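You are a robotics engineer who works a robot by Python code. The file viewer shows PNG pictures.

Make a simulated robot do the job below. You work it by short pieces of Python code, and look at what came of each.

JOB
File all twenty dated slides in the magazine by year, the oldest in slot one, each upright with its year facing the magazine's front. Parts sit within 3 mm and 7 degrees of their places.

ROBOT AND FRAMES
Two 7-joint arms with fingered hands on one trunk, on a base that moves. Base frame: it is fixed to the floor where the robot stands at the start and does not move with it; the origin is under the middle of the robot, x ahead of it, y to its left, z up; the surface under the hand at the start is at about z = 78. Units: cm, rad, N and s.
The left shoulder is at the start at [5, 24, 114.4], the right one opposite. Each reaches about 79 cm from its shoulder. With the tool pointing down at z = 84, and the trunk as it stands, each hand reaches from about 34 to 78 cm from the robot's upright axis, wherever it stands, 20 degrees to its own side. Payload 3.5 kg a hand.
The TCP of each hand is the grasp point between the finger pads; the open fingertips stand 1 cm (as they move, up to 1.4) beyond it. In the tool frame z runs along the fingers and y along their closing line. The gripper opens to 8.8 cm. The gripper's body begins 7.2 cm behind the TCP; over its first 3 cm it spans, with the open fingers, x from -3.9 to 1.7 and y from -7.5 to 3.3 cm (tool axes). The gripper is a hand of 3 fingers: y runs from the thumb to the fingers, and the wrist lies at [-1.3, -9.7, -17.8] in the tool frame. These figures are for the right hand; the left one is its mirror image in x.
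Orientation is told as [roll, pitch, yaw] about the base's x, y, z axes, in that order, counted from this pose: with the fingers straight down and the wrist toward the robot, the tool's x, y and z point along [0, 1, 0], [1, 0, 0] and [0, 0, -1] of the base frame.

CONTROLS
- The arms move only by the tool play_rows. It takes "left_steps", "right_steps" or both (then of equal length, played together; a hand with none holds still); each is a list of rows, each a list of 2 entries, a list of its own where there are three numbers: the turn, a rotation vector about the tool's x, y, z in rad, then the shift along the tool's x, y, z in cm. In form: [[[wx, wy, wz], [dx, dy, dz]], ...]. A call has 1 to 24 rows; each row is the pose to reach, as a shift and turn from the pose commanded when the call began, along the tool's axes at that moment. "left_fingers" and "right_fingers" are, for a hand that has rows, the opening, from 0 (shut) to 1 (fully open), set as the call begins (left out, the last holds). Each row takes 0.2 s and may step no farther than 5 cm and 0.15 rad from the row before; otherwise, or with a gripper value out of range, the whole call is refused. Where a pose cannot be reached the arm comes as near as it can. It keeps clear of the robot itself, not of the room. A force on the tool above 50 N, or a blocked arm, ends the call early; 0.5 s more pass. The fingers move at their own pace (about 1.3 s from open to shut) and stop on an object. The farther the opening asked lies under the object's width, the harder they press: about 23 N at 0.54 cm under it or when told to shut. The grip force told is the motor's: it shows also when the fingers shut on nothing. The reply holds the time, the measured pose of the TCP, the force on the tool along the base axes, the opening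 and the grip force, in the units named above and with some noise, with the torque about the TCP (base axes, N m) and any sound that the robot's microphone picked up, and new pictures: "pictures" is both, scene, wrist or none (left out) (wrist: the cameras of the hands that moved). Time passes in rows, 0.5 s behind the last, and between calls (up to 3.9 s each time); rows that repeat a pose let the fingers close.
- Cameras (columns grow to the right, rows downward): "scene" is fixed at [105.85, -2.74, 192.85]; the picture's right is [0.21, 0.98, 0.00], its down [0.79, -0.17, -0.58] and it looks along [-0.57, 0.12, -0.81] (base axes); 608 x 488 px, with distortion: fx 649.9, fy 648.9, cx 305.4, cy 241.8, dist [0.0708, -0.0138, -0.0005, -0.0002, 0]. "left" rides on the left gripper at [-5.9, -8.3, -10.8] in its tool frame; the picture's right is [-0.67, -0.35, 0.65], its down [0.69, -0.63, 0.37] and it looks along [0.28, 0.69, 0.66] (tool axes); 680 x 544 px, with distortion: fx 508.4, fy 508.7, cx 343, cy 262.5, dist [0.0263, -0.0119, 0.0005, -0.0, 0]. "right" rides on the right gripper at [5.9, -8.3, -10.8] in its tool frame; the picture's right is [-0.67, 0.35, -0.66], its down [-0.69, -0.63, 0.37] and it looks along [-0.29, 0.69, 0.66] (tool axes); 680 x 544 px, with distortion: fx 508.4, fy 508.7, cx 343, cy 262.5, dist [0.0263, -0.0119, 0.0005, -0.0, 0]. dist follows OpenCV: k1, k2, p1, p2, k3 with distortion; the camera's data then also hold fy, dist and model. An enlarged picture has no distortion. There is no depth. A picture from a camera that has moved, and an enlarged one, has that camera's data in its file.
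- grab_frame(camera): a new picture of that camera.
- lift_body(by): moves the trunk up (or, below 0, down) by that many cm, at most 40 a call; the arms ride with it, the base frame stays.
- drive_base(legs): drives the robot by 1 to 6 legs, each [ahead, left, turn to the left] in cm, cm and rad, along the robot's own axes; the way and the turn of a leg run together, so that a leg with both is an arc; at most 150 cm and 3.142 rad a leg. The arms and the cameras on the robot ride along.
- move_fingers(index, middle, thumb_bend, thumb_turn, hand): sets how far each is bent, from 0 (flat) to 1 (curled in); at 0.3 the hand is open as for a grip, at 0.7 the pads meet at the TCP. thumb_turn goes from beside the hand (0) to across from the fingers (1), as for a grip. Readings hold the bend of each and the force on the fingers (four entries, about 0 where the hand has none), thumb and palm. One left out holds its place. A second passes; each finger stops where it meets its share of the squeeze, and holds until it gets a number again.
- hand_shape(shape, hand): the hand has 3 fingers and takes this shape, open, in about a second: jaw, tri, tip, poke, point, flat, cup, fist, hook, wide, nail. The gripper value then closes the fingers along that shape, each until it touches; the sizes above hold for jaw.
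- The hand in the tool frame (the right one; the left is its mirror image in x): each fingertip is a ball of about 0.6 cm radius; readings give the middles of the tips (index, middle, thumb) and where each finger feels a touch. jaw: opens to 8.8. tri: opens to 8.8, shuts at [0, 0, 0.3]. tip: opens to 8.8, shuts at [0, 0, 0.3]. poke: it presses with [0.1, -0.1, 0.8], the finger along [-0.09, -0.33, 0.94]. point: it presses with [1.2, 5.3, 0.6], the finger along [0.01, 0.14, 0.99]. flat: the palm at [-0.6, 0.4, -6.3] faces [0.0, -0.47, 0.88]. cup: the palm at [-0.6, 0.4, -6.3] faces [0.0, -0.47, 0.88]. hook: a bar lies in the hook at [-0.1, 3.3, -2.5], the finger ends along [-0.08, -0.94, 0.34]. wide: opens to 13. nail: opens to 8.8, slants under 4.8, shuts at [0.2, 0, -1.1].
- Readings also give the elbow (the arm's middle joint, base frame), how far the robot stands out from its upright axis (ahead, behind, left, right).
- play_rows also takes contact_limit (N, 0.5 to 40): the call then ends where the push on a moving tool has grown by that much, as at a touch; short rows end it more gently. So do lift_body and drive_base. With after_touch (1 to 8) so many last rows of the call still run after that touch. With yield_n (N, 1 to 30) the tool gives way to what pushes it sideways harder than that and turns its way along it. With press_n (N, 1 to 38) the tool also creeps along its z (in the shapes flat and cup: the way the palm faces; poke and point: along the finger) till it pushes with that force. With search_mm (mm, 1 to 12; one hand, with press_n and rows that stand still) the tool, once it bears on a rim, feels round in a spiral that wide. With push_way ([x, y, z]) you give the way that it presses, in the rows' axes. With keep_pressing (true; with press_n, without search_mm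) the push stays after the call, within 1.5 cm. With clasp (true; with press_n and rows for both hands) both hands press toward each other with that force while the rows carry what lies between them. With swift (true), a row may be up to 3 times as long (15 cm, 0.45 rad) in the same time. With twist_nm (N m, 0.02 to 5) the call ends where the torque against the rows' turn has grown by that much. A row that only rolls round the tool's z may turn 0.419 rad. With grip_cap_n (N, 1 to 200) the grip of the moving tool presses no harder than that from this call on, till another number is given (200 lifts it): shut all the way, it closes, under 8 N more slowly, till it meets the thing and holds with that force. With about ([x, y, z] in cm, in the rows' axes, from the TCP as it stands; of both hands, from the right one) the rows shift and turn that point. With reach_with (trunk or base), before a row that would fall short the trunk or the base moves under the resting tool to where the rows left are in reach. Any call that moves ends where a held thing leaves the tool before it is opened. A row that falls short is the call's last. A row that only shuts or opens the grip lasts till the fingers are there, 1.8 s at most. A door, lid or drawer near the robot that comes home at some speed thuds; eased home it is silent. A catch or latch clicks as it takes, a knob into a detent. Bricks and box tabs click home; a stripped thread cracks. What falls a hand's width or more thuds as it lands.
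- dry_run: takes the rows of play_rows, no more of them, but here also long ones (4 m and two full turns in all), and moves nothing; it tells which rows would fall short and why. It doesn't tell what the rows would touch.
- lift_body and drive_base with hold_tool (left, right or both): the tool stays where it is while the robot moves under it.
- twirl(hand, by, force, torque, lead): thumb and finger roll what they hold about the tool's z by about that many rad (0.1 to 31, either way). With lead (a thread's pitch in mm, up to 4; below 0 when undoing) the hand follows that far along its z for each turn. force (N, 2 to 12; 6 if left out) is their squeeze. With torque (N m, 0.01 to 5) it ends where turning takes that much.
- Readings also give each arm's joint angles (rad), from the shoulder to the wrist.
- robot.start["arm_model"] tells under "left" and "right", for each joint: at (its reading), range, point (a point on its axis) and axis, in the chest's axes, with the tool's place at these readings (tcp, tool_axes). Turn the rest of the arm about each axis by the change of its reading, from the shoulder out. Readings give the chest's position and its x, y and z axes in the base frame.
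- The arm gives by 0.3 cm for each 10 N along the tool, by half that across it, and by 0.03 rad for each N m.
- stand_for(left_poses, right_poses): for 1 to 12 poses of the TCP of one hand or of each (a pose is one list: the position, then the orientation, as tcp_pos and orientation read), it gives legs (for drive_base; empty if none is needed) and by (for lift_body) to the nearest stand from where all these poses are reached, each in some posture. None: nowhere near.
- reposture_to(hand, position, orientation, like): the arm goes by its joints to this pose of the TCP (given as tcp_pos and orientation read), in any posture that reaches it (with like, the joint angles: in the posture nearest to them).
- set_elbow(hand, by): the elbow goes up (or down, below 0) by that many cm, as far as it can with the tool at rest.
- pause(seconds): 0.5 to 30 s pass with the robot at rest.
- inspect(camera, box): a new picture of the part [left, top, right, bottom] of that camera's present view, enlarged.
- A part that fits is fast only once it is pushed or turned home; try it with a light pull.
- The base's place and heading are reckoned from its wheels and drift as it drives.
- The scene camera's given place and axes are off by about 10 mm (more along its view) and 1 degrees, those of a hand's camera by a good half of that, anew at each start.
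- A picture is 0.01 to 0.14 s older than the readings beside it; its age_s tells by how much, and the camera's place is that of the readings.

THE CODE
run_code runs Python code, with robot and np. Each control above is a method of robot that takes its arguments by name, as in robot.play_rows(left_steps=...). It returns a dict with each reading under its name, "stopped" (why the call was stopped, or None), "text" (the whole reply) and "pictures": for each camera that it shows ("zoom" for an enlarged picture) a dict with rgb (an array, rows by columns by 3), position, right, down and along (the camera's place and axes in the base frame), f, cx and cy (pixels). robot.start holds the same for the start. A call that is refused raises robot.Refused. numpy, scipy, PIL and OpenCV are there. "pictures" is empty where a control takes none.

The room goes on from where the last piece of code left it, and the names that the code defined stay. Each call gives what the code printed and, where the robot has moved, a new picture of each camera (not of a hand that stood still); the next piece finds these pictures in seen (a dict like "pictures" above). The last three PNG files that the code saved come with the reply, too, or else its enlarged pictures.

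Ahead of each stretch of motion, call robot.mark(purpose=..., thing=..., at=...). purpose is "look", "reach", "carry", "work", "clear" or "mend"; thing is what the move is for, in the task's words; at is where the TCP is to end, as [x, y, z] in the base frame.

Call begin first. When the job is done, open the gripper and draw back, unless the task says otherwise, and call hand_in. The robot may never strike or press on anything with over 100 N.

Request:
begin()

```text
The code runs in /workdir/runs/start0.
t: 0.0
left_tcp_pos: [35.88, 37.95, 110.59]
left_orientation: [0.001, 0.0, 0.0]
left_contact_force: [-0.1, -1.2, 0.3]
left_ft_torque: [0.02, 0.02, 0.0]
left_gripper_width: 8.76
left_gripper_force: 0.0
left_shape: jaw
left_bend: [0.3, 0.3, 0.3, 0.97]
left_finger forces: [0.0, 0.0, 0.0, 0.1, 0.0, 0.1]
left_fingertips: [[-0.49, 4.88, 0.21], [0.95, 4.96, 0.29], [-0.02, -4.99, 0.13]]
left_joint angles: [-0.089, 1.504, 0.833, 2.297, 2.133, -1.89, 1.264]
left_elbow: [5.99, 54.42, 114.22]
right_tcp_pos: [47.29, -1.16, 101.86]
right_orientation: [0.001, 0.0, -0.002]
right_contact_force: [0.4, -0.2, -0.5]
right_ft_torque: [-0.02, 0.0, 0.01]
right_gripper_width: 8.76
right_gripper_force: 0.1
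right_shape: jaw
right_bend: [0.3, 0.3, 0.3, 0.97]
right_finger forces: [0.0, 0.1, 0.0, 0.0, 0.1, 0.0]
right_fingertips: [[0.5, 4.84, 0.22], [-0.94, 4.97, 0.28], [0.0, -5.0, 0.07]]
right_joint angles: [2.358, 0.689, -1.988, 2.0, -2.114, 1.155, -1.574]
right_elbow: [30.98, -25.81, 135.59]
trunk travel left (down, up): [-22.5, 23.0]
robot x, y, heading: [-0.05, 0.02, 0.001]
stands out: [53.6, 23.0, 61.0, 32.6]
chest position: [1.52, 0.34, 114.86]
chest axes: [[0.9899, -0.0002, -0.1421], [0.0, 1.0, -0.0015], [0.1421, 0.0015, 0.9899]]
at 0 s; pictures: scene, right, left
```

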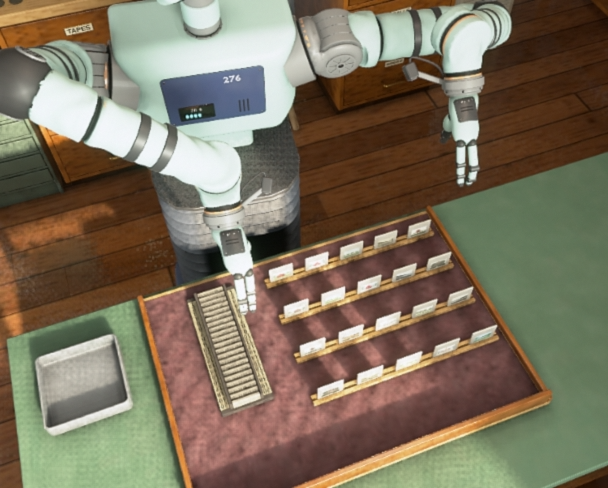

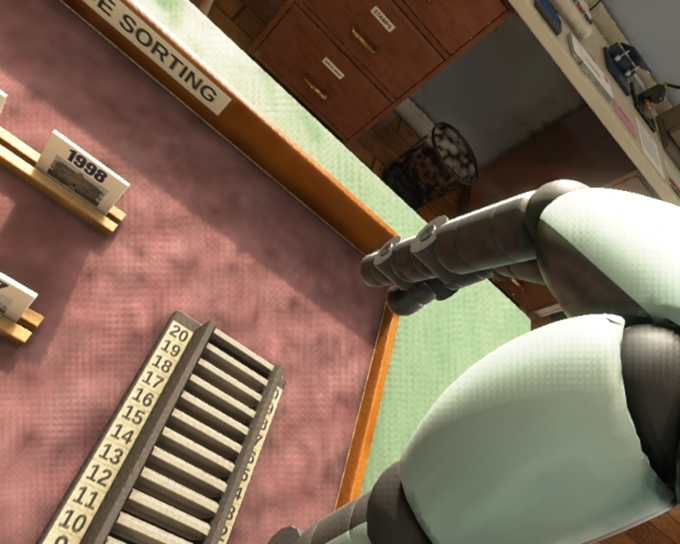

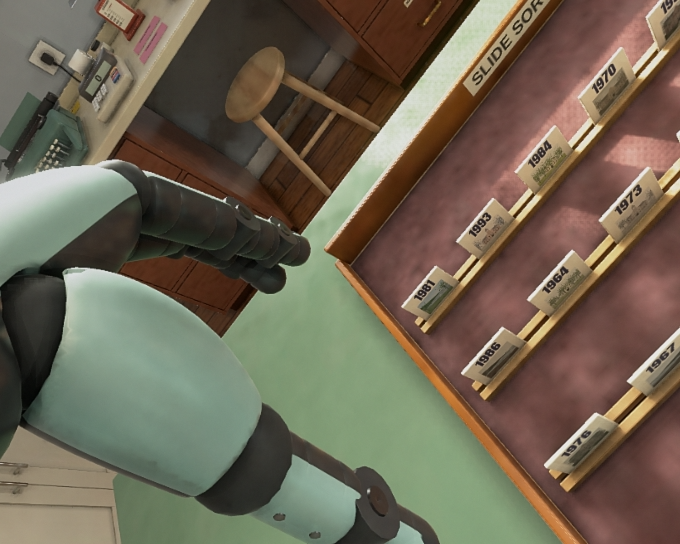

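```python
import cv2, os, json
from PIL import Image
print(robot.start.keys())
for k,v in robot.start['pictures'].items():
    print(k,{a:(b if a!='rgb' else b.shape) for a,b in v.items()})
print(robot.start['arm_model'])
r=robot.inspect(camera='scene',box=[170,270,300,425])
print({a:(b if a!='rgb' else b.shape) for a,b in r['pictures']['zoom'].items()})
print(r['text'])
r=robot.inspect(camera='scene',box=[255,205,385,335])
r=robot.inspect(camera='scene',box=[375,205,505,335])
```

```text
dict_keys(['stopped', 'text', 't', 'left_tcp_pos', 'left_orientation', 'left_contact_force', 'left_ft_torque', 'left_gripper_width', 'left_gripper_force', 'left_shape', 'left_bend', 'left_finger forces', 'left_fingertips', 'left_joint angles', 'left_elbow', 'right_tcp_pos', 'right_orientation', 'right_contact_force', 'right_ft_torque', 'right_gripper_width', 'right_gripper_force', 'right_shape', 'right_bend', 'right_finger forces', 'right_fingertips', 'right_joint angles', 'right_elbow', 'trunk travel left (down, up)', 'robot x, y, heading', 'stands out', 'chest position', 'chest axes', 'pictures', 'arm_model'])
scene {'position': array([105.85,  -2.74, 192.85]), 'right': array([0.2149, 0.9766, 0.    ]), 'down': array([ 0.7946, -0.1748, -0.5815]), 'along': array([-0.5679,  0.125 , -0.8136]), 'f': 649.9, 'cx': 305.4, 'cy': 241.8, 'fy': 648.9, 'dist': array([ 0.0708, -0.0138, -0.0005, -0.0002,  0.    ]), 'model': 'radial', 'age_s': 0.051, 'rgb': (488, 608, 3)}
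right {'position': array([ 38.92,   4.68, 112.74]), 'right': array([ 0.3466, -0.672 ,  0.6544]), 'down': array([-0.6313, -0.6832, -0.3672]), 'along': array([ 0.6938, -0.2858, -0.661 ]), 'f': 508.4, 'cx': 343.0, 'cy': 262.5, 'fy': 508.7, 'dist': array([ 0.0263, -0.0119,  0.0005, -0.    ,  0.    ]), 'model': 'radial', 'age_s': 0.043, 'rgb': (544, 680, 3)}
left {'position': array([ 27.47,  32.26, 121.18]), 'right': array([-0.3495, -0.6709, -0.6541]), 'down': array([-0.6299,  0.685 , -0.366 ]), 'along': array([ 0.6936,  0.2841, -0.662 ]), 'f': 508.4, 'cx': 343.0, 'cy': 262.5, 'fy': 508.7, 'dist': array([ 0.0263, -0.0119,  0.0005, -0.    ,  0.    ]), 'model': 'radial', 'age_s': 0.028, 'rgb': (544, 680, 3)}
{'left': {'at': [-0.08988, 1.50482, 0.83305, 2.29738, 2.13227, -1.89037, 1.26362], 'range': [[-1.15192, 2.96706], [-0.40143, 2.56563], [-2.56563, 2.56563], [0.03491, 2.51327], [-2.86234, 2.86234], [-2.86234, 2.86234], [-3.00197, 3.00197]], 'point': [[3.71, 17.13, 0.12], [3.53, 23.86, 0.13], [3.24, 32.88, -0.44], [4.67, 54.09, 0.19], [11.19, 50.77, 6.4], [22.21, 38.86, 17.09], [26.12, 38.86, 13.22]], 'axis': [[0.0009, -0.9549, -0.2969], [0.9962, 0.0268, -0.0833], [0.0322, -0.9975, 0.0632], [0.6824, -0.0243, -0.7305], [-0.5672, 0.6129, -0.5502], [-0.9363, -0.2612, -0.2348], [-0.7103, -0.0016, 0.7039]], 'slides': [False, False, False, False, False, False, False], 'tcp': [34.36, 37.62, 0.88], 'tool_axes': [[0.0001, 1.0, 0.0023], [0.9896, -0.0004, 0.1437], [0.1437, 0.0023, -0.9896]]}, 'right': {'at': [2.35811, 0.68958, -1.98741, 1.99997, -2.11429, 1.15558, -1.57394], 'range': [[-1.15192, 2.96706], [-0.40143, 2.56563], [-2.56563, 2.56563], [0.03491, 2.51327], [-2.86234, 2.86234], [-2.86234, 2.86234], [-3.00197, 3.00197]], 'point': [[3.72, -17.47, 0.06], [5.12, -23.21, 3.31], [11.0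, -24.75, 9.99], [26.26, -26.03, 24.76], [30.56, -18.25, 21.17], [34.7, -2.78, 10.14], [38.61, -2.77, 6.27]], 'axis': [[-0.0005, -0.9558, 0.2941], [0.7101, -0.2074, -0.6729], [0.6511, -0.1702, 0.7396], [-0.5409, 0.5795, 0.6095], [0.2132, 0.7955, -0.5672], [-0.2542, 0.0073, -0.9671], [0.7104, 0.0026, -0.7038]], 'slides': [False, False, False, False, False, False, False], 'tcp': [46.85, -1.45, -6.06], 'tool_axes': [[0.0009, 1.0, 0.0045], [0.9896, -0.0015, 0.1437], [0.1437, 0.0044, -0.9896]]}}
{'position': array([105.85,  -2.74, 192.85]), 'right': array([0.2149, 0.9766, 0.    ]), 'down': array([ 0.7946, -0.1748, -0.5815]), 'along': array([-0.5679,  0.125 , -0.8136]), 'f': 2047.4, 'cx': 524.9, 'cy': -88.8, 'age_s': 0.051, 'rgb': (486, 608, 3)}
3.15 times; it has an f, cx and cy of its own
at 0 s; pictures: 002_zoom.png, 003_zoom.png, 004_zoom.png
```

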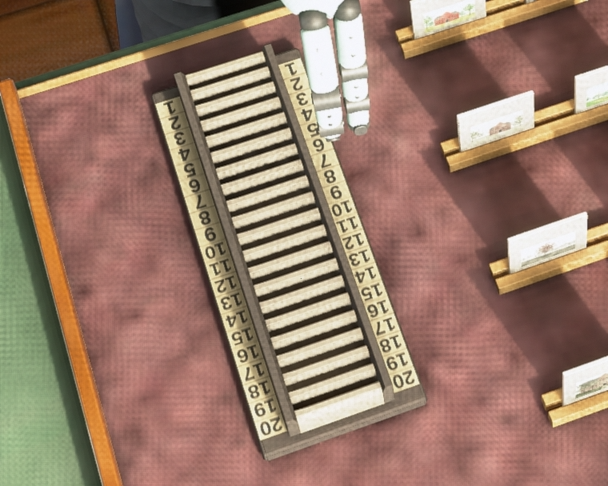

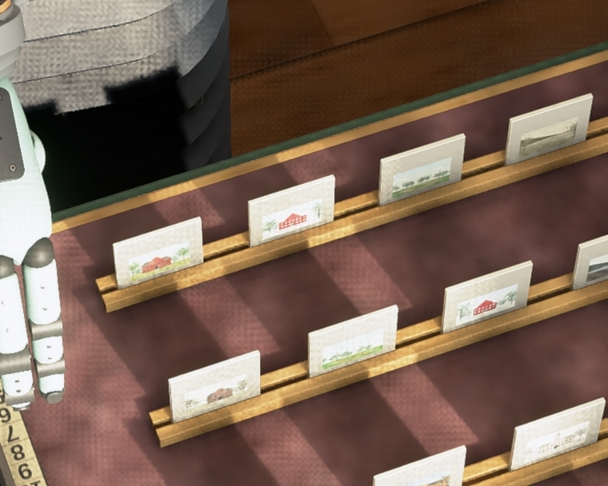

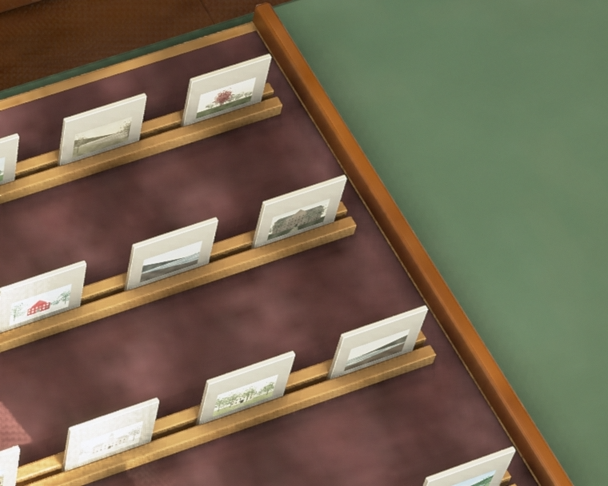

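```python
def zoom(cam,box):
    r=robot.inspect(camera=cam,box=box)
    return r['pictures']['zoom']
S0={k:v for k,v in robot.start['pictures'].items()}
zl1=zoom('left',[390,180,600,400])
zl2=zoom('left',[480,0,680,240])
zl3=zoom('left',[500,300,680,500])
```

```text
at 0 s; pictures: 005_zoom.png, 006_zoom.png, 007_zoom.png
```

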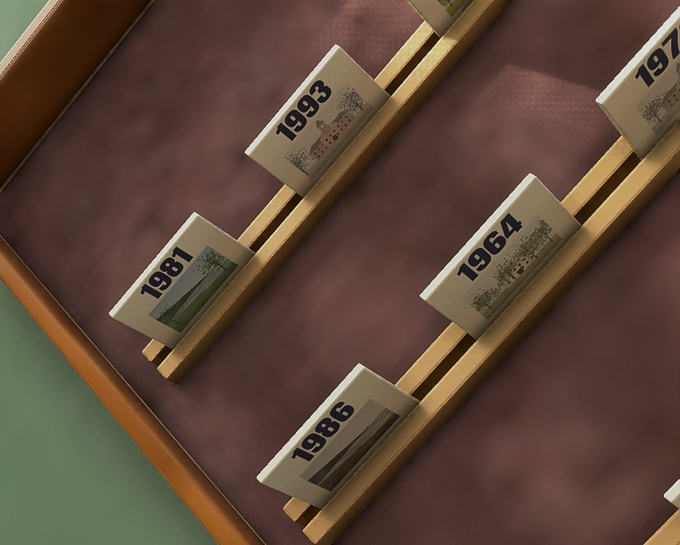

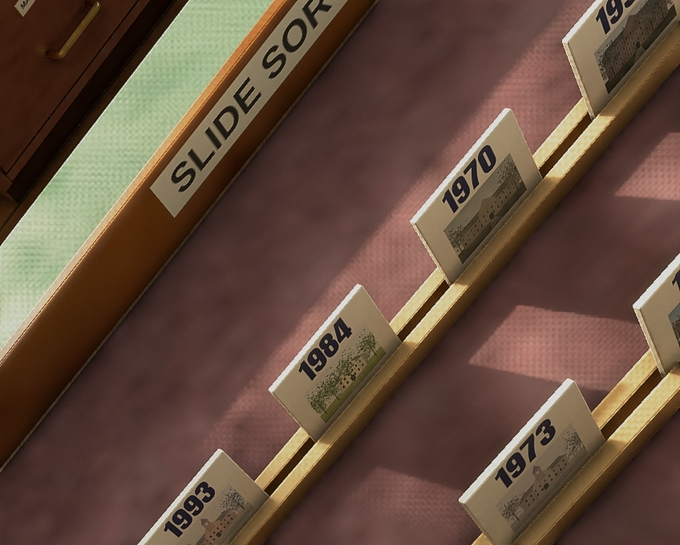

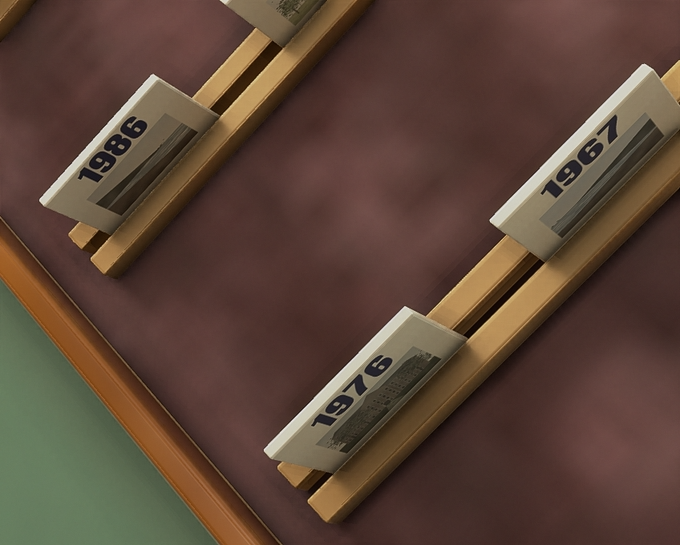

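```python
zr1=zoom('right',[20,300,320,544])
zr2=zoom('right',[0,80,180,240])
zs=zoom('scene',[190,275,260,331])
```

```text
at 0 s; pictures: 008_zoom.png, 009_zoom.png, 010_zoom.png
```

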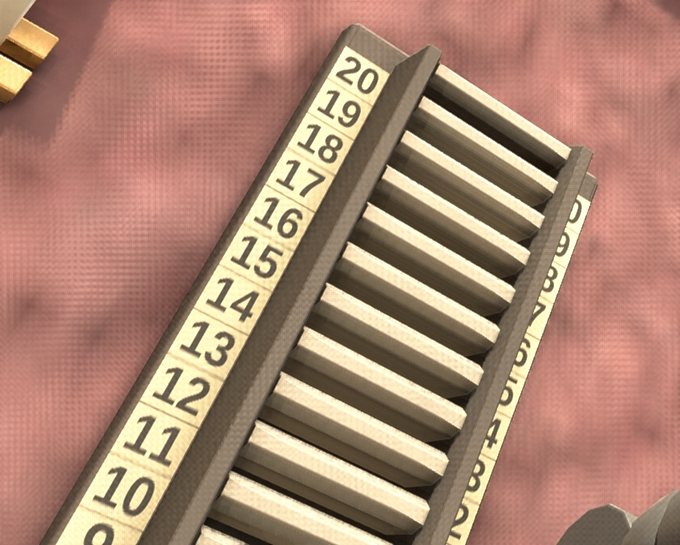

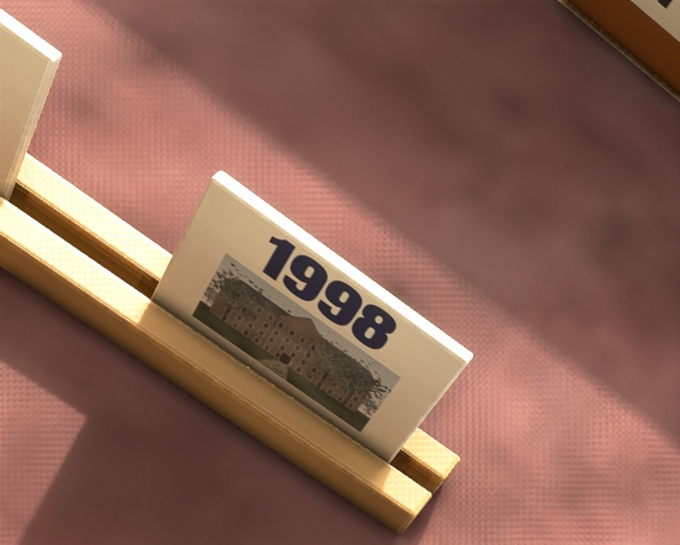

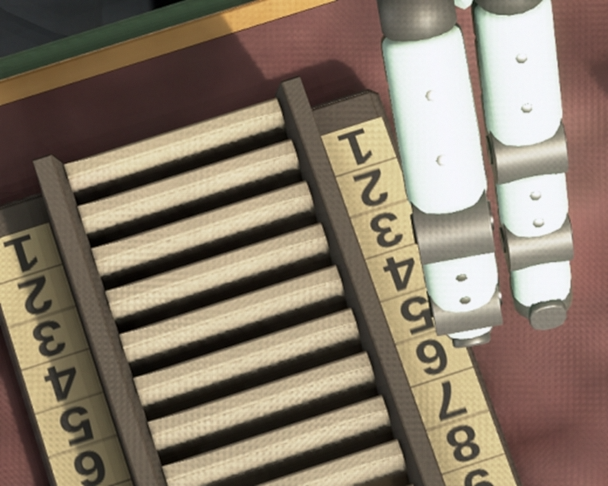

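```python
def ray(p,u,v):
    f=p['f']; fy=p.get('fy',f)
    if 'dist' in p and p['dist'] is not None:
        K=np.array([[f,0,p['cx']],[0,fy,p['cy']],[0,0,1.]])
        x,y=cv2.undistortPoints(np.array([[[u,v]]],float),K,np.array(p['dist'],float))[0,0]
    else:
        x=(u-p['cx'])/f; y=(v-p['cy'])/fy
    d=x*np.array(p['right'])+y*np.array(p['down'])+np.array(p['along'])
    return np.array(p['position'],float), d/np.linalg.norm(d)
def atz(p,u,v,z):
    o,d=ray(p,u,v); return o+d*(z-o[2])/d[2]
def proj(p,X):
    X=np.atleast_2d(np.array(X,float))-np.array(p['position'])
    c=np.stack([X@p['right'],X@p['down'],X@p['along']],1)
    x=c[:,0]/c[:,2]; y=c[:,1]/c[:,2]
    if 'dist' in p and p['dist'] is not None:
        k1,k2,p1,p2,k3=p['dist']; r2=x*x+y*y; s=1+k1*r2+k2*r2*r2+k3*r2**3
        x,y=x*s+2*p1*x*y+p2*(r2+2*x*x), y*s+p1*(r2+2*y*y)+2*p2*x*y
    return np.stack([p['f']*x+p['cx'],p.get('fy',p['f'])*y+p['cy']],1)
def tri(obs):
    A=np.zeros((3,3));b=np.zeros(3);rs=[]
    for p,u,v in obs:
        o,d=ray(p,u,v);M=np.eye(3)-np.outer(d,d);A+=M;b+=M@o;rs.append((o,M))
    X=np.linalg.solve(A,b)
    return X,[round(float(np.linalg.norm(M@(X-o))),3) for o,M in rs]
np.set_printoptions(precision=3,suppress=True,linewidth=160)
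zs1=zoom('scene',[305,365,375,421])
zs2=zoom('scene',[205,365,280,425])
zs3=zoom('scene',[440,305,510,361])
for z in (zs1,zs2,zs3): print(z['f'],z['cx'],z['cy'])
```

```text
5658.1 3.4 -1069.8
5284.6 813.2 -998.9
5653.1 -1162.0 -547.1
at 0 s; pictures: 011_zoom.png, 012_zoom.png, 013_zoom.png
```

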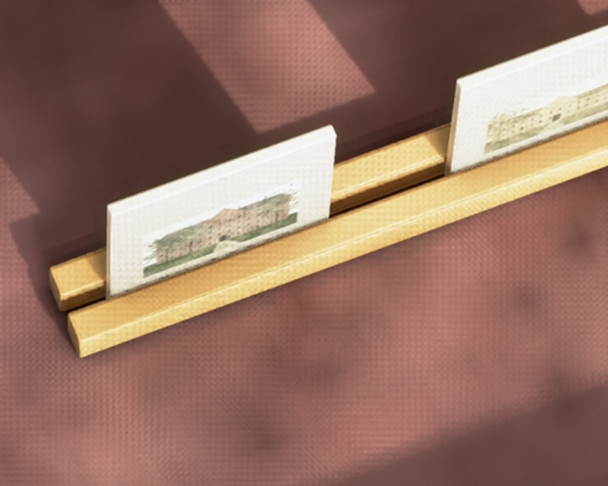

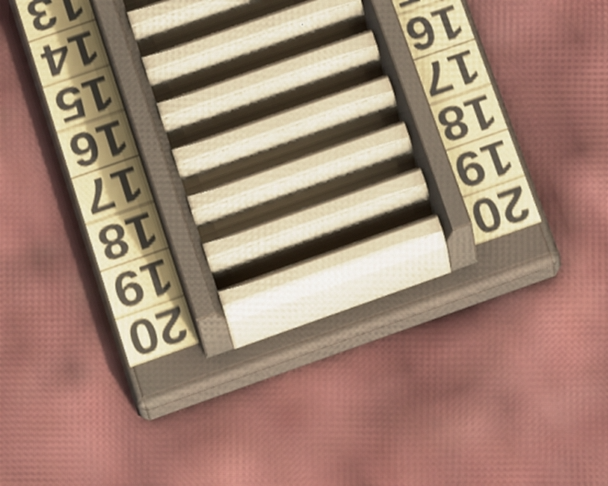

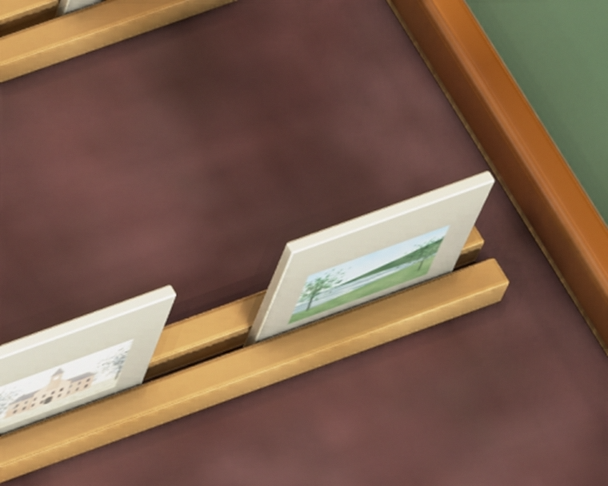

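```python
print('1998 top left(y+)',tri([(zs1,334,128),(zr2,217,174)]))
print('1998 top right(y-)',tri([(zs1,109,206),(zr2,471,355)]))
print('1981 y+',tri([(zs3,490,175),(zl1,111,315)]))
print('1981 y-',tri([(zs3,289,246),(zl1,196,215)]))
print('mag label 20 left outer',tri([(zs2,541,222),(zr1,346,46)]))
print('mag wall left far top',tri([(zs2,461,231),(zr1,434,46)]))
print('mag wall right far top',tri([(zs2,208,319),(zr1,583,149)]))
sc=S0['scene']
for nm,(u,v) in dict(r1a=(269,272),r1b=(429,220),r2a=(284,308),r2b=(450,253),r3a=(299,346),r3b=(473,287),r4a=(317,389),r4b=(497,325)).items():
    print(nm,atz(sc,u,v,83))
print(atz(zs,48,158,81),atz(zs,290,80,81),atz(zs2,461,231,81),atz(zs2,208,319,81))
```

```text
1998 top left(y+) (array([60.315, 13.88 , 82.446]), [0.475, 0.475])
1998 top right(y-) (array([61.029,  8.732, 82.714]), [0.626, 0.626])
1981 y+ (array([56.336, 44.993, 83.953]), [0.126, 0.126])
1981 y- (array([57.039, 40.072, 83.957]), [0.092, 0.092])
mag label 20 left outer (array([57.956,  0.439, 78.516]), [0.98, 0.98])
mag wall left far top (array([58.695, -1.404, 80.814]), [0.964, 0.964])
mag wall right far top (array([59.405, -7.359, 81.09 ]), [1.151, 1.151])
r1a [34.9    5.386 83.   ]
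r1b [29.251 40.988 83.   ]
r2a [43.686  6.704 83.   ]
r2b [38.288 42.415 83.   ]
r3a [52.233  7.845 83.   ]
r3b [46.981 44.027 83.   ]
r4a [61.169  9.216 83.   ]
r4b [55.887 45.363 83.   ]
[35.408 -9.722 81.   ] [34.511 -3.971 81.   ] [59.021 -0.473 81.   ] [59.838 -6.291 81.   ]
at 0 s; pictures: none, as the robot has not moved
```

```python
from scipy.spatial.transform import Rotation as Rot, Slerp
R0=np.array([[0,1,0],[1,0,0],[0,0,-1.]]).T
def Rof(o): return Rot.from_euler('xyz',o).as_matrix()@R0
def oof(R): return Rot.from_matrix(R@R0.T).as_euler('xyz')
for i in range(4):
    r=robot.grab_frame(camera='left')
    p=r['pictures']['left']
    print(list(r.keys()) if i==0 else '',p['position'],p['along'],p['right'])
print(r['text'])
st=robot.start
MOUNT={}
for h in ('left','right'):
    R=Rof(st[h+'_orientation']);p=S0[h]
    MOUNT[h]=(R.T@(p['position']-st[h+'_tcp_pos']),R.T@np.stack([p['right'],p['down'],p['along']],1))
    print(h,MOUNT[h])
```

```text
['stopped', 'text', 'taken', 'pictures'] [ 27.47  32.26 121.18] [ 0.694  0.284 -0.662] [-0.349 -0.671 -0.654]
 [ 27.47  32.26 121.18] [ 0.694  0.284 -0.662] [-0.349 -0.671 -0.654]
 [ 27.47  32.26 121.18] [ 0.694  0.284 -0.662] [-0.349 -0.671 -0.654]
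 [ 27.47  32.26 121.18] [ 0.694  0.284 -0.662] [-0.349 -0.671 -0.654]
taken
left (array([ -5.679,  -8.41 , -10.596]), array([[-0.672,  0.685,  0.283],
       [-0.35 , -0.63 ,  0.694],
       [ 0.653,  0.367,  0.662]]))
right (array([  5.834,  -8.382, -10.874]), array([[-0.671, -0.685, -0.285],
       [ 0.348, -0.63 ,  0.694],
       [-0.655,  0.367,  0.661]]))
at 0 s; pictures: none, as the robot has not moved
```

```python
MN={'left':(np.array([-5.9,-8.3,-10.8]),MOUNT['left'][1]),'right':(np.array([5.9,-8.3,-10.8]),MOUNT['right'][1])}
def camat(h,pos,o):
    R=Rof(o);t,M=MN[h];C=R@M
    p=dict(S0[h]);p.update(position=np.array(pos)+R@t,right=C[:,0],down=C[:,1],along=C[:,2]);return p
mask=np.zeros((544,680),np.uint8)
cv2.fillPoly(mask,[np.array([(355,255),(430,210),(570,175),(680,195),(680,544),(262,544),(275,522),(400,460),(440,390),(520,325),(500,280),(400,320),(380,295)])],1)
HM={'right':mask,'left':mask[:,::-1].copy()}
ends=[((34.9,5.4),(29.3,41.0)),((43.7,6.7),(38.3,42.4)),((52.2,7.85),(47,44)),((61.2,9.2),(55.9,45.4))]
SL0=np.array([[np.r_[np.array(a)+(np.array(b)-a)*(2.5+7.8*j)/36.2,82.2] for j in range(5)] for a,b in ends])
MG0=np.array([[35.4,-9.7,81],[34.5,-4,81],[59,-.5,81],[59.8,-6.3,81],[47,-5,81],[35,-7,84],[59,-3,84]])
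def vis(h,p,X,m=20):
    uv=proj(p,X);z=(X-p['position'])@p['along']
    ok=(z>0)&(uv[:,0]>m)&(uv[:,0]<680-m)&(uv[:,1]>m)&(uv[:,1]<544-m)
    d=HMd[h]
    for i in np.where(ok)[0]: ok[i]=d[int(uv[i,1]),int(uv[i,0])]==0
    return ok
HMd={h:cv2.dilate(HM[h],np.ones((25,25),np.uint8)) for h in HM}
res=[]
X=SL0.reshape(-1,3);nrm=np.array([-.99,-.145,0])
for x in range(22,46,3):
  for y in range(-36,-17,3):
    for z in (98,102,106,110):
      for yaw in np.arange(0.2,1.6,0.15):
        for pit in (0,):
          p=camat('right',[x,y,z],[0,pit,yaw])
          d=p['position']-X; c=(d@nrm)/np.linalg.norm(d,axis=1)
          v=vis('right',p,X); m=vis('right',p,MG0,10)
          res.append((int((v&(c>0.15)).sum()),int(m.sum()),round(c.min(),2),x,y,z,round(yaw,2)))
res.sort(key=lambda r:(-(r[0]+r[1]),-r[2]))
for r in res[:30]:print(r)
```

```text
(17, 7, np.float64(0.23), 28, -30, 110, np.float64(1.4))
(17, 7, np.float64(0.21), 31, -21, 110, np.float64(1.25))
(17, 7, np.float64(0.18), 34, -18, 110, np.float64(1.25))
(17, 7, np.float64(0.16), 34, -27, 110, np.float64(1.4))
(17, 7, np.float64(0.16), 34, -18, 110, np.float64(1.4))
(17, 7, np.float64(0.13), 37, -27, 110, np.float64(1.4))
(16, 7, np.float64(0.32), 22, -27, 110, np.float64(1.25))
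(16, 7, np.float64(0.3), 25, -18, 110, np.float64(1.1))
(16, 7, np.float64(0.28), 25, -24, 110, np.float64(1.25))
(16, 7, np.float64(0.27), 28, -18, 110, np.float64(1.1))
(17, 6, np.float64(0.26), 25, -33, 110, np.float64(1.4))
(16, 7, np.float64(0.25), 28, -21, 110, np.float64(1.25))
(16, 7, np.float64(0.25), 28, -18, 110, np.float64(1.25))
(16, 7, np.float64(0.23), 31, -18, 110, np.float64(1.1))
(16, 7, np.float64(0.22), 31, -18, 110, np.float64(1.25))
(16, 7, np.float64(0.2), 31, -27, 106, np.float64(1.4))
(16, 7, np.float64(0.2), 31, -27, 110, np.float64(1.4))
(16, 7, np.float64(0.2), 31, -24, 110, np.float64(1.4))
(16, 7, np.float64(0.18), 34, -24, 110, np.float64(1.25))
(16, 7, np.float64(0.18), 34, -21, 110, np.float64(1.25))
(16, 7, np.float64(0.18), 34, -18, 106, np.float64(1.25))
(16, 7, np.float64(0.17), 34, -21, 106, np.float64(1.4))
(16, 7, np.float64(0.16), 34, -24, 110, np.float64(1.4))
(16, 7, np.float64(0.15), 34, -33, 110, np.float64(1.55))
(16, 7, np.float64(0.14), 37, -21, 110, np.float64(1.25))
(16, 7, np.float64(0.14), 37, -18, 106, np.float64(1.25))
(16, 7, np.float64(0.14), 37, -18, 110, np.float64(1.25))
(16, 7, np.float64(0.13), 37, -24, 110, np.float64(1.4))
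(16, 7, np.float64(0.12), 37, -21, 110, np.float64(1.4))
(16, 7, np.float64(0.12), 37, -18, 110, np.float64(1.4))
at 0 s; pictures: none, as the robot has not moved
```

```python
need=np.array([SL0[0,j] for j in range(5)]+[SL0[1,j] for j in range(3)]+[SL0[2,j] for j in range(2)])
res=[]
for x in range(22,40,2):
  for y in range(-34,-19,2):
    for z in (98,102,106):
      for yaw in np.arange(0.6,1.6,0.1):
        for pit in (0,0.15,0.3,-0.15):
         for rol in (0,0.15,-0.15):
          p=camat('right',[x,y,z],[rol,pit,yaw])
          d=p['position']-need; c=(d@nrm)/np.linalg.norm(d,axis=1)
          v=vis('right',p,need,12); m=vis('right',p,MG0,8)
          res.append((int((v&(c>0.15)).sum()),int(m.sum()),round(float(c.min()),2),x,y,z,rol,pit,round(float(yaw),2)))
res.sort(key=lambda r:(-(r[0]+r[1]),-r[2]))
for r in res[:40]:print(r)
```

```text
(10, 7, 0.35, 22, -22, 106, -0.15, -0.15, 1.3)
(10, 7, 0.33, 24, -22, 106, -0.15, -0.15, 1.3)
(10, 7, 0.33, 24, -20, 106, -0.15, -0.15, 1.3)
(10, 7, 0.31, 26, -20, 106, -0.15, -0.15, 1.3)
(10, 7, 0.3, 26, -22, 106, -0.15, -0.15, 1.3)
(10, 7, 0.29, 26, -20, 106, 0.15, -0.15, 1.0)
(10, 7, 0.27, 28, -24, 106, -0.15, -0.15, 1.4)
(10, 7, 0.27, 28, -22, 106, -0.15, -0.15, 1.4)
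(10, 7, 0.27, 28, -20, 106, 0, -0.15, 1.2)
(10, 7, 0.26, 28, -32, 106, -0.15, -0.15, 1.4)
(10, 7, 0.26, 28, -26, 106, -0.15, -0.15, 1.4)
(10, 7, 0.24, 30, -28, 106, -0.15, -0.15, 1.4)
(10, 7, 0.24, 30, -26, 106, -0.15, -0.15, 1.4)
(10, 7, 0.24, 30, -24, 106, -0.15, -0.15, 1.4)
(10, 7, 0.24, 30, -22, 106, -0.15, -0.15, 1.4)
(10, 7, 0.24, 30, -20, 106, -0.15, -0.15, 1.4)
(10, 7, 0.23, 30, -28, 106, 0, -0.15, 1.3)
(10, 7, 0.23, 30, -22, 106, 0.15, -0.15, 1.1)
(10, 7, 0.23, 30, -20, 106, 0.15, -0.15, 1.1)
(10, 7, 0.22, 32, -22, 106, -0.15, -0.15, 1.4)
(10, 7, 0.22, 32, -20, 106, -0.15, -0.15, 1.4)
(10, 7, 0.21, 32, -24, 106, 0, -0.15, 1.3)
(10, 7, 0.21, 32, -22, 106, 0.15, -0.15, 1.1)
(10, 7, 0.21, 32, -22, 106, 0, -0.15, 1.3)
(10, 7, 0.21, 32, -22, 106, -0.15, -0.15, 1.5)
(10, 7, 0.21, 32, -20, 106, 0.15, -0.15, 1.1)
(10, 7, 0.21, 32, -20, 106, 0, -0.15, 1.3)
(10, 7, 0.2, 32, -34, 106, -0.15, -0.15, 1.5)
(10, 7, 0.2, 32, -28, 106, -0.15, -0.15, 1.5)
(10, 7, 0.2, 32, -26, 106, -0.15, -0.15, 1.5)
(10, 7, 0.2, 32, -24, 106, -0.15, -0.15, 1.5)
(10, 7, 0.18, 34, -34, 106, -0.15, -0.15, 1.5)
(10, 7, 0.18, 34, -32, 106, -0.15, -0.15, 1.5)
(10, 7, 0.18, 34, -30, 106, -0.15, -0.15, 1.5)
(10, 7, 0.18, 34, -28, 106, -0.15, -0.15, 1.5)
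(10, 7, 0.18, 34, -26, 106, -0.15, -0.15, 1.5)
(10, 7, 0.18, 34, -24, 106, -0.15, -0.15, 1.5)
(10, 7, 0.18, 34, -22, 106, -0.15, -0.15, 1.5)
(10, 7, 0.18, 34, -20, 106, 0, -0.15, 1.3)
(10, 7, 0.18, 34, -20, 106, -0.15, -0.15, 1.5)
at 0 s; pictures: none, as the robot has not moved
```

```python
CMD={h:(np.array(st[h+'_tcp_pos'],float),Rof([0,0,0])) for h in ('left','right')}
LOG=[]
def rows_of(h,poses):
    p0,Rc=CMD[h]
    return [[Rot.from_matrix(Rc.T@R).as_rotvec().round(5).tolist(),(Rc.T@(np.array(p)-p0)).round(4).tolist()] for p,R in poses]
def line(h,p1,R1,n=None,vmax=4.0,wmax=0.12,start=None,ease=True):
    p0,Ra=start if start is not None else CMD[h]
    p1=np.array(p1,float);w=Rot.from_matrix(Ra.T@R1).as_rotvec()
    k=1.5 if ease else 1
    if n is None: n=max(1,int(np.ceil(k*max(np.linalg.norm(p1-p0)/vmax,np.linalg.norm(w)/wmax))))
    out=[]
    for i in range(1,n+1):
        s=i/n
        if ease: s=s*s*(3-2*s)
        out.append((p0+(p1-p0)*s,Ra@Rot.from_rotvec(w*s).as_matrix()))
    return out
def dry(h,poses):
    return robot.dry_run(**{h+'_steps':rows_of(h,poses)})['text']
def go(h,poses,fingers=None,**kw):
    a={h+'_steps':rows_of(h,poses)}
    if fingers is not None: a[h+'_fingers']=fingers
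    r=robot.play_rows(**a,**kw)
    if r['stopped']:
        print('STOPPED',r['stopped'])
        CMD[h]=(np.array(r[h+'_tcp_pos'],float),Rof(r[h+'_orientation']))
    else: CMD[h]=(np.array(poses[-1][0],float),poses[-1][1])
    LOG.append((h,CMD[h],{k:v for k,v in r.items() if k!='pictures'}))
    return r
PR=line('right',[28,-28,107],Rof([-0.15,-0.15,1.4]))
print(len(PR),dry('right',PR))
for P in ([58.5,-3.5,83],[36,-6.5,83],[35,8,82.5],[30,38,82.5],[57,43,82.5],[61,12,82.5]):
    print(P,dry('left',line('left',P,Rof([0,0,0.145]),n=6,ease=False)))
```

```text
18 right hand would fall short: row 9, 10, 11, 12, 13, 14, 15, 16, 17, 18 (row 9: joint 3, 4 at its end (1 is at the shoulder); short by 1.8 cm and 0.07 rad; another posture of the arm reaches the last pose; with reach_with the robot looks for a place from which the rows are in reach)
right fingertips at the last pose, as now bent (base frame): [[28.2, -23.2, 107.6], [29.6, -23.3, 107.7], [27.0, -32.9, 106.3]]
[58.5, -3.5, 83] left hand would fall short: row 5, 6 (row 5: the arm would meet the other arm; short by 1.8 cm and 0.0 rad; the last pose is in reach with the trunk moved by 5.0 cm; with reach_with the robot looks for a place from which the rows are in reach)
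left fingertips at the last pose, as now bent (base frame): [[63.3, -3.4, 82.9], [63.2, -2.0, 82.8], [53.4, -4.3, 83.0]]
[36, -6.5, 83] left hand would fall short: row 2, 3, 4, 5, 6 (row 2: joint 1, 4 at its end (1 is at the shoulder); short by 4.3 cm and 0.017 rad; another posture of the arm reaches the last pose; with reach_with the robot looks for a place from which the rows are in reach)
left fingertips at the last pose, as now bent (base frame): [[40.8, -6.4, 82.9], [40.7, -5.0, 82.8], [30.9, -7.3, 82.9]]
[35, 8, 82.5] left hand would fall short: row 2, 3, 4, 5, 6 (row 2: joint 1, 4 at its end (1 is at the shoulder); short by 2.0 cm and 0.0 rad; another posture of the arm reaches the last pose; with reach_with the robot looks for a place from which the rows are in reach)
left fingertips at the last pose, as now bent (base frame): [[39.8, 8.1, 82.4], [39.7, 9.5, 82.3], [29.9, 7.2, 82.5]]
[30, 38, 82.5] every row is in reach
left fingertips at the last pose, as now bent (base frame): [[34.8, 38.1, 82.4], [34.7, 39.5, 82.3], [24.9, 37.2, 82.5]]
[57, 43, 82.5] every row is in reach
left fingertips at the last pose, as now bent (base frame): [[61.8, 43.1, 82.4], [61.7, 44.5, 82.3], [51.9, 42.2, 82.5]]
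[61, 12, 82.5] every row is in reach
left fingertips at the last pose, as now bent (base frame): [[65.8, 12.1, 82.4], [65.7, 13.5, 82.3], [55.9, 11.2, 82.5]]
at 0 s; pictures: scene
```

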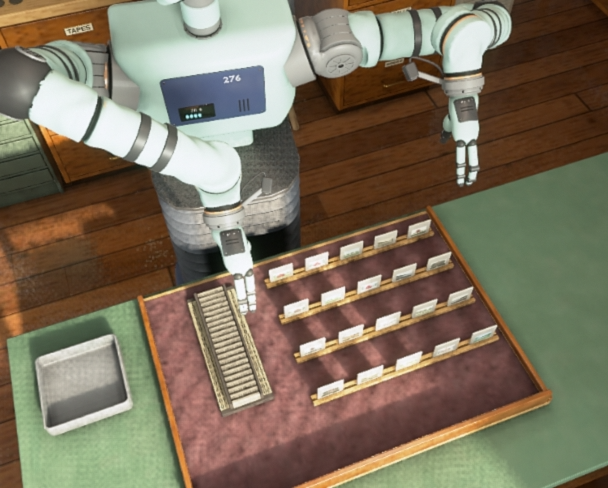

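```python
AM=robot.start['arm_model']
from scipy.optimize import least_squares
CH=(np.array(st['chest position']),np.array(st['chest axes']).T)
def fk(h,q,ch=None,pts=False):
    ch=ch or CH;m=AM[h];R=np.eye(3);t=np.zeros(3);P=[]
    for i in range(7):
        a=np.array(m['axis'][i]);a/=np.linalg.norm(a);c=np.array(m['point'][i])
        P.append(R@c+t)
        Ri=Rot.from_rotvec(a*(q[i]-m['at'][i])).as_matrix()
        t=t+R@(c-Ri@c);R=R@Ri
    p=R@np.array(m['tcp'])+t;T=R@np.array(m['tool_axes']).T
    if pts: return ch[0]+ch[1]@p,ch[1]@T,np.array(P)@ch[1].T+ch[0]
    return ch[0]+ch[1]@p,ch[1]@T
for h in ('left','right'):
    p,R,P=fk(h,st[h+'_joint angles'],pts=True);print(p,oof(R),P)
def ik(h,p,R,q0,ch=None,wreg=0.02):
    rg=np.array(AM[h]['range']);q0=np.clip(q0,rg[:,0]+1e-3,rg[:,1]-1e-3)
    def f(q):
        a,B=fk(h,q,ch);return np.r_[a-p,20*Rot.from_matrix(B@R.T).as_rotvec(),wreg*(q-q0)]
    s=least_squares(f,q0,bounds=(rg[:,0],rg[:,1]),max_nfev=60)
    return s.x,np.linalg.norm(s.fun[:6])
rng=np.random.default_rng(0)
rg=np.array(AM['left']['range'])
for P in ([36,-6.5,83],[35,8,82.5],[30,38,82.5],[58.5,-3.5,83]):
    print(P);out=[]
    for k in range(30):
        q,e=ik('left',np.array(P,float),Rof([0,0,.145]),rng.uniform(rg[:,0],rg[:,1]))
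        if e<0.05: out.append((np.minimum(q-rg[:,0],rg[:,1]-q).min(),q,fk('left',q,pts=True)[2][3]))
    for o in sorted(out,key=lambda o:o[1][0]):print('  ',round(o[0],2),o[1],o[2])
```

```text
[ 35.663  37.938 110.806] [-0.001 -0.002 -0.   ] [[  5.21   17.469 114.426]
 [  5.035  24.2   114.451]
 [  4.668  33.218 113.906]
 [  6.174  54.429 114.279]
 [ 13.507  51.124 119.514]
 [ 25.93   39.241 128.57 ]
 [ 29.253  39.225 124.185]]
[ 47.024  -1.131 102.173] [ 0.002 -0.001 -0.001] [[  5.211 -17.131 114.417]
 [  7.059 -22.866 117.444]
 [ 13.831 -24.392 123.222]
 [ 31.039 -25.643 135.672]
 [ 34.784 -17.872 131.488]
 [ 37.31   -2.429 119.944]
 [ 40.628  -2.426 115.556]]
[36, -6.5, 83]
   0.0 [ 0.159 -0.401 -0.786  1.869 -0.104 -2.052  1.368] [ 7.233 10.371 87.543]
   0.0 [ 0.159 -0.401 -0.786  1.869 -0.104 -2.052  1.368] [ 7.233 10.371 87.543]
   0.0 [ 0.159 -0.401 -0.786  1.869 -0.104 -2.052  1.368] [ 7.234 10.371 87.543]
   0.06 [ 0.236 -0.337 -0.811  1.873  0.026 -2.154  1.496] [ 9.184 11.916 86.976]
   0.14 [ 0.333 -0.259 -0.849  1.877  0.203 -2.279  1.671] [11.815 13.796 86.642]
   0.2 [ 0.723  0.015 -1.062  1.893  0.971 -2.66   2.438] [22.959 19.639 89.655]
   0.18 [ 1.071  0.166 -1.299  1.903  1.346 -2.583  2.82 ] [30.995 21.404 96.794]
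   0.0 [ 1.343  0.216 -1.498  1.906  2.862  2.325 -1.938] [ 35.006  20.534 103.797]
   0.04 [ 1.755  0.181 -1.803  1.903 -2.826  1.848 -1.327] [ 36.744  16.019 114.948]
   0.0 [ 1.924  0.128 -1.923  1.9    1.496 -1.635  3.002] [ 35.795  13.218 119.217]
   0.3 [ 1.979  0.105 -1.961  1.898 -2.564  1.564 -1.056] [ 35.261  12.195 120.491]
   0.29 [ 2.353 -0.11  -2.196  1.885 -2.19   1.049 -0.664] [ 28.762   4.481 127.144]
[35, 8, 82.5]
   0.0 [-0.179 -0.401 -0.526  2.283  1.889  1.778  2.771] [-0.396 11.118 87.728]
   0.11 [-0.102 -0.289 -0.548  2.288 -0.046 -1.896  0.895] [ 1.003 14.196 86.188]
   0.22 [-0.022 -0.172 -0.581  2.292  0.075 -2.018  1.075] [ 2.874 17.493 85.015]
   0.0 [ 0.154  0.07  -0.677  2.302  1.886  2.263  3.002] [ 7.986 24.298 84.247]
   0.0 [ 0.154  0.07  -0.677  2.302  1.886  2.263  3.002] [ 7.987 24.298 84.247]
   0.2 [ 0.28   0.222 -0.763  2.309  0.601 -2.4    1.789] [11.988 28.344 85.104]
   0.0 [ 0.444  0.382 -0.888  2.316  2.009  2.511 -3.002] [17.024 32.206 87.454]
   0.06 [ 0.49   0.421 -0.925  2.318  2.043  2.528 -2.946] [18.368 33.036 88.296]
   0.18 [ 0.801  0.605 -1.19   2.329  1.161 -2.492  2.593] [26.064 36.065 94.903]
   0.18 [ 0.912  0.644 -1.288  2.331  1.201 -2.439  2.679] [28.288 36.284 97.462]
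   0.18 [ 1.09   0.68  -1.448  2.334  1.235 -2.329  2.788] [ 31.346  35.895 101.647]
   0.06 [ 1.413  0.672 -1.742  2.333  1.245 -2.089  2.943] [ 35.424  33.129 109.391]
   0.0 [ 1.547  0.641 -1.861  2.331  1.236 -1.977  3.002] [ 36.537  31.213 112.621]
   0.0 [ 1.547  0.641 -1.861  2.331  1.236 -1.977  3.002] [ 36.537  31.213 112.622]
   0.0 [ 2.012  0.376 -2.259  2.316 -2.862  1.501 -0.769] [ 36.689  20.104 123.598]
   0.07 [ 2.138  0.254 -2.356  2.31  -2.794  1.344 -0.56 ] [ 35.192  15.783 126.03 ]
   0.08 [ 2.172  0.218 -2.38   2.308 -2.779  1.3   -0.501] [ 34.644  14.556 126.579]
   0.09 [ 2.198  0.189 -2.399  2.307 -2.769  1.266 -0.454] [ 34.169  13.578 126.974]
[30, 38, 82.5]
   0.07 [-0.559  1.337  0.066  2.44   0.703 -1.073  1.406] [ -2.175  53.223 109.651]
   0.07 [-0.539  1.198  0.11   2.441  0.778 -1.149  1.268] [ -4.081  51.936 106.332]
   0.06 [-0.416  0.651  0.282  2.449  0.977 -1.506  0.83 ] [-7.371 42.673 93.888]
   0.06 [-0.299  0.314  0.417  2.457  1.04  -1.752  0.601] [-5.519 34.419 87.993]
   0.05 [-0.234  0.173  0.488  2.461  1.054 -1.856  0.505] [-3.78  30.638 86.238]
   0.05 [-0.215  0.136  0.509  2.462  1.057 -1.884  0.479] [-3.216 29.609 85.856]
   0.04 [ 0.04  -0.206  0.785  2.476  2.717  2.133  1.871] [ 4.236 19.994 84.468]
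   0.03 [ 0.137  1.882 -0.89   2.48   0.284 -0.903  2.115] [  8.547  53.468 121.393]
   0.03 [ 0.334  1.888 -1.102  2.488  0.263 -0.903  2.129] [  8.801  53.421 121.566]
   0.0 [ 0.345 -0.401  1.113  2.488  2.492  2.27   1.447] [11.583 14.226 86.435]
   0.0 [ 0.933  1.892 -1.748  2.494  2.862  0.905 -1.46 ] [  9.382  53.293 121.944]
   0.0 [ 1.194 -0.401  2.029  2.488  2.167  2.289  0.698] [27.377 10.189 97.389]
   0.03 [ 1.22   1.888 -2.057  2.487  0.167 -0.904  2.173] [  9.653  53.202 122.157]
   0.03 [ 1.266  1.887 -2.106  2.486  0.162 -0.904  2.175] [  9.705  53.185 122.195]
[58.5, -3.5, 83]
   0.0 [ 0.878 -0.401 -0.021  1.171 -0.113 -1.597  1.05 ] [23.683  9.057 94.685]
   0.0 [ 0.878 -0.401 -0.021  1.171 -0.113 -1.597  1.05 ] [23.683  9.057 94.685]
   0.08 [ 0.885 -0.325 -0.137  1.171  0.012 -1.651  1.143] [24.679 10.721 94.379]
   0.29 [ 0.953 -0.113 -0.451  1.176  0.362 -1.753  1.41 ] [27.932 15.321 94.993]
   0.23 [ 0.976 -0.072 -0.514  1.177  2.482  1.762 -2.769] [28.65  16.174 95.408]
   0.36 [ 0.992 -0.043 -0.56   1.179  0.479 -1.767  1.5  ] [29.157 16.783 95.742]
   0.38 [ 1.004 -0.024 -0.59   1.179  0.511 -1.769  1.524] [29.498 17.164 95.997]
   0.47 [ 1.078  0.071 -0.757  1.184  0.675 -1.761  1.649] [31.326 19.017 97.729]
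   0.0 [ 1.142  0.134 -0.885  1.186  2.862  1.736 -2.475] [32.629 20.096 99.377]
   0.6 [ 1.228  0.198 -1.042  1.191  0.912 -1.687  1.823] [ 34.054  21.045 101.662]
   0.65 [ 1.332  0.25  -1.218  1.194  1.033 -1.611  1.907] [ 35.379  21.534 104.467]
   0.67 [ 1.705  0.272 -1.814  1.196  1.361 -1.235  2.083] [ 37.318  19.073 114.182]
   0.46 [ 1.74   0.261 -1.872  1.194 -2.405  1.192 -1.703] [ 37.275  18.51  115.031]
   0.38 [ 1.923  0.165 -2.185  1.188 -2.077  0.938 -1.517] [ 36.315  14.749 119.023]
at 0 s; pictures: none, as the robot has not moved
```

```python
q=np.array(st['left_joint angles'])
for q4 in (0.04,0.3,0.6,0.8,1.0,1.2,2.0,2.2,2.3,2.4,2.51):
    qq=q.copy();qq[3]=q4;P=fk('left',qq,pts=True)[2];print(q4,round(np.linalg.norm(P[5]-P[1]),1),end=' | ')
p,R,P=fk('left',q,pts=True);print(R.T@(P[5]-p))
WO=R.T@(P[5]-p)
Rw=Rof([0,0,.145])
keys=[np.r_[SL0[i,j][:2],z] for i in (0,3) for j in range(5) for z in (82.4,88.5)]+[np.array([58.5,-3.5,z]) for z in (83,88.5)]+[np.array([36,-6.8,z]) for z in (83,88.5)]
W=np.array(keys)+Rw@WO
best=[]
for sx in np.arange(-10,8,1.):
  for sy in np.arange(5,30,1.):
    for sz in (104.4,109.4,114.4,119.4,124.4,129.4):
      d=np.linalg.norm(W-[sx,sy,sz],axis=1);best.append((round(d.max()-d.min(),1),round(d.min(),1),round(d.max(),1),sx,sy,sz))
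for sz in (104.4,109.4,114.4,119.4,124.4,129.4):
    b=sorted([x for x in best if x[5]==sz and x[1]>=26],key=lambda x:x[2])[:3];print([tuple(float(v) for v in x) for x in b])
poses=[list(map(float,k))+[0,0,0.145] for k in (keys[0],keys[1],keys[5],keys[9],keys[8],keys[10],keys[18],keys[19],keys[20],keys[21],keys[22],keys[23])]
print(robot.stand_for(left_poses=poses)['text'])
```

```text
0.04 58.8 | 0.3 58.9 | 0.6 57.8 | 0.8 56.3 | 1.0 54.3 | 1.2 51.7 | 2.0 36.6 | 2.2 31.8 | 2.3 29.3 | 2.4 26.7 | 2.51 23.8 | [  1.276  -9.696 -17.786]
[(29.8, 26.1, 56.0, -3.0, 17.0, 104.4), (30.1, 26.4, 56.4, -3.0, 16.0, 104.4), (29.8, 27.1, 56.8, -4.0, 17.0, 104.4)]
[(30.3, 26.2, 56.5, -3.0, 17.0, 109.4), (30.7, 26.0, 56.7, -3.0, 18.0, 109.4), (30.5, 26.5, 57.0, -3.0, 16.0, 109.4)]
[(30.4, 26.3, 56.7, -2.0, 17.0, 114.4), (30.7, 26.1, 56.8, -2.0, 18.0, 114.4), (30.6, 26.6, 57.2, -2.0, 16.0, 114.4)]
[(30.2, 26.0, 56.2, 1.0, 16.0, 119.4), (29.9, 26.6, 56.5, 0.0, 17.0, 119.4), (30.1, 26.4, 56.5, 0.0, 18.0, 119.4)]
[(28.8, 26.3, 55.0, 4.0, 18.0, 124.4), (28.8, 26.5, 55.3, 4.0, 17.0, 124.4), (29.3, 26.1, 55.4, 4.0, 19.0, 124.4)]
[(26.8, 28.2, 55.0, 7.0, 18.0, 129.4), (27.4, 28.0, 55.4, 7.0, 19.0, 129.4), (27.1, 28.4, 55.5, 7.0, 17.0, 129.4)]
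legs: [[-15.0, 0.0, 0.0], [0.0, 0.0, -0.262]]
by: -20.0
at 0 s; pictures: scene
```

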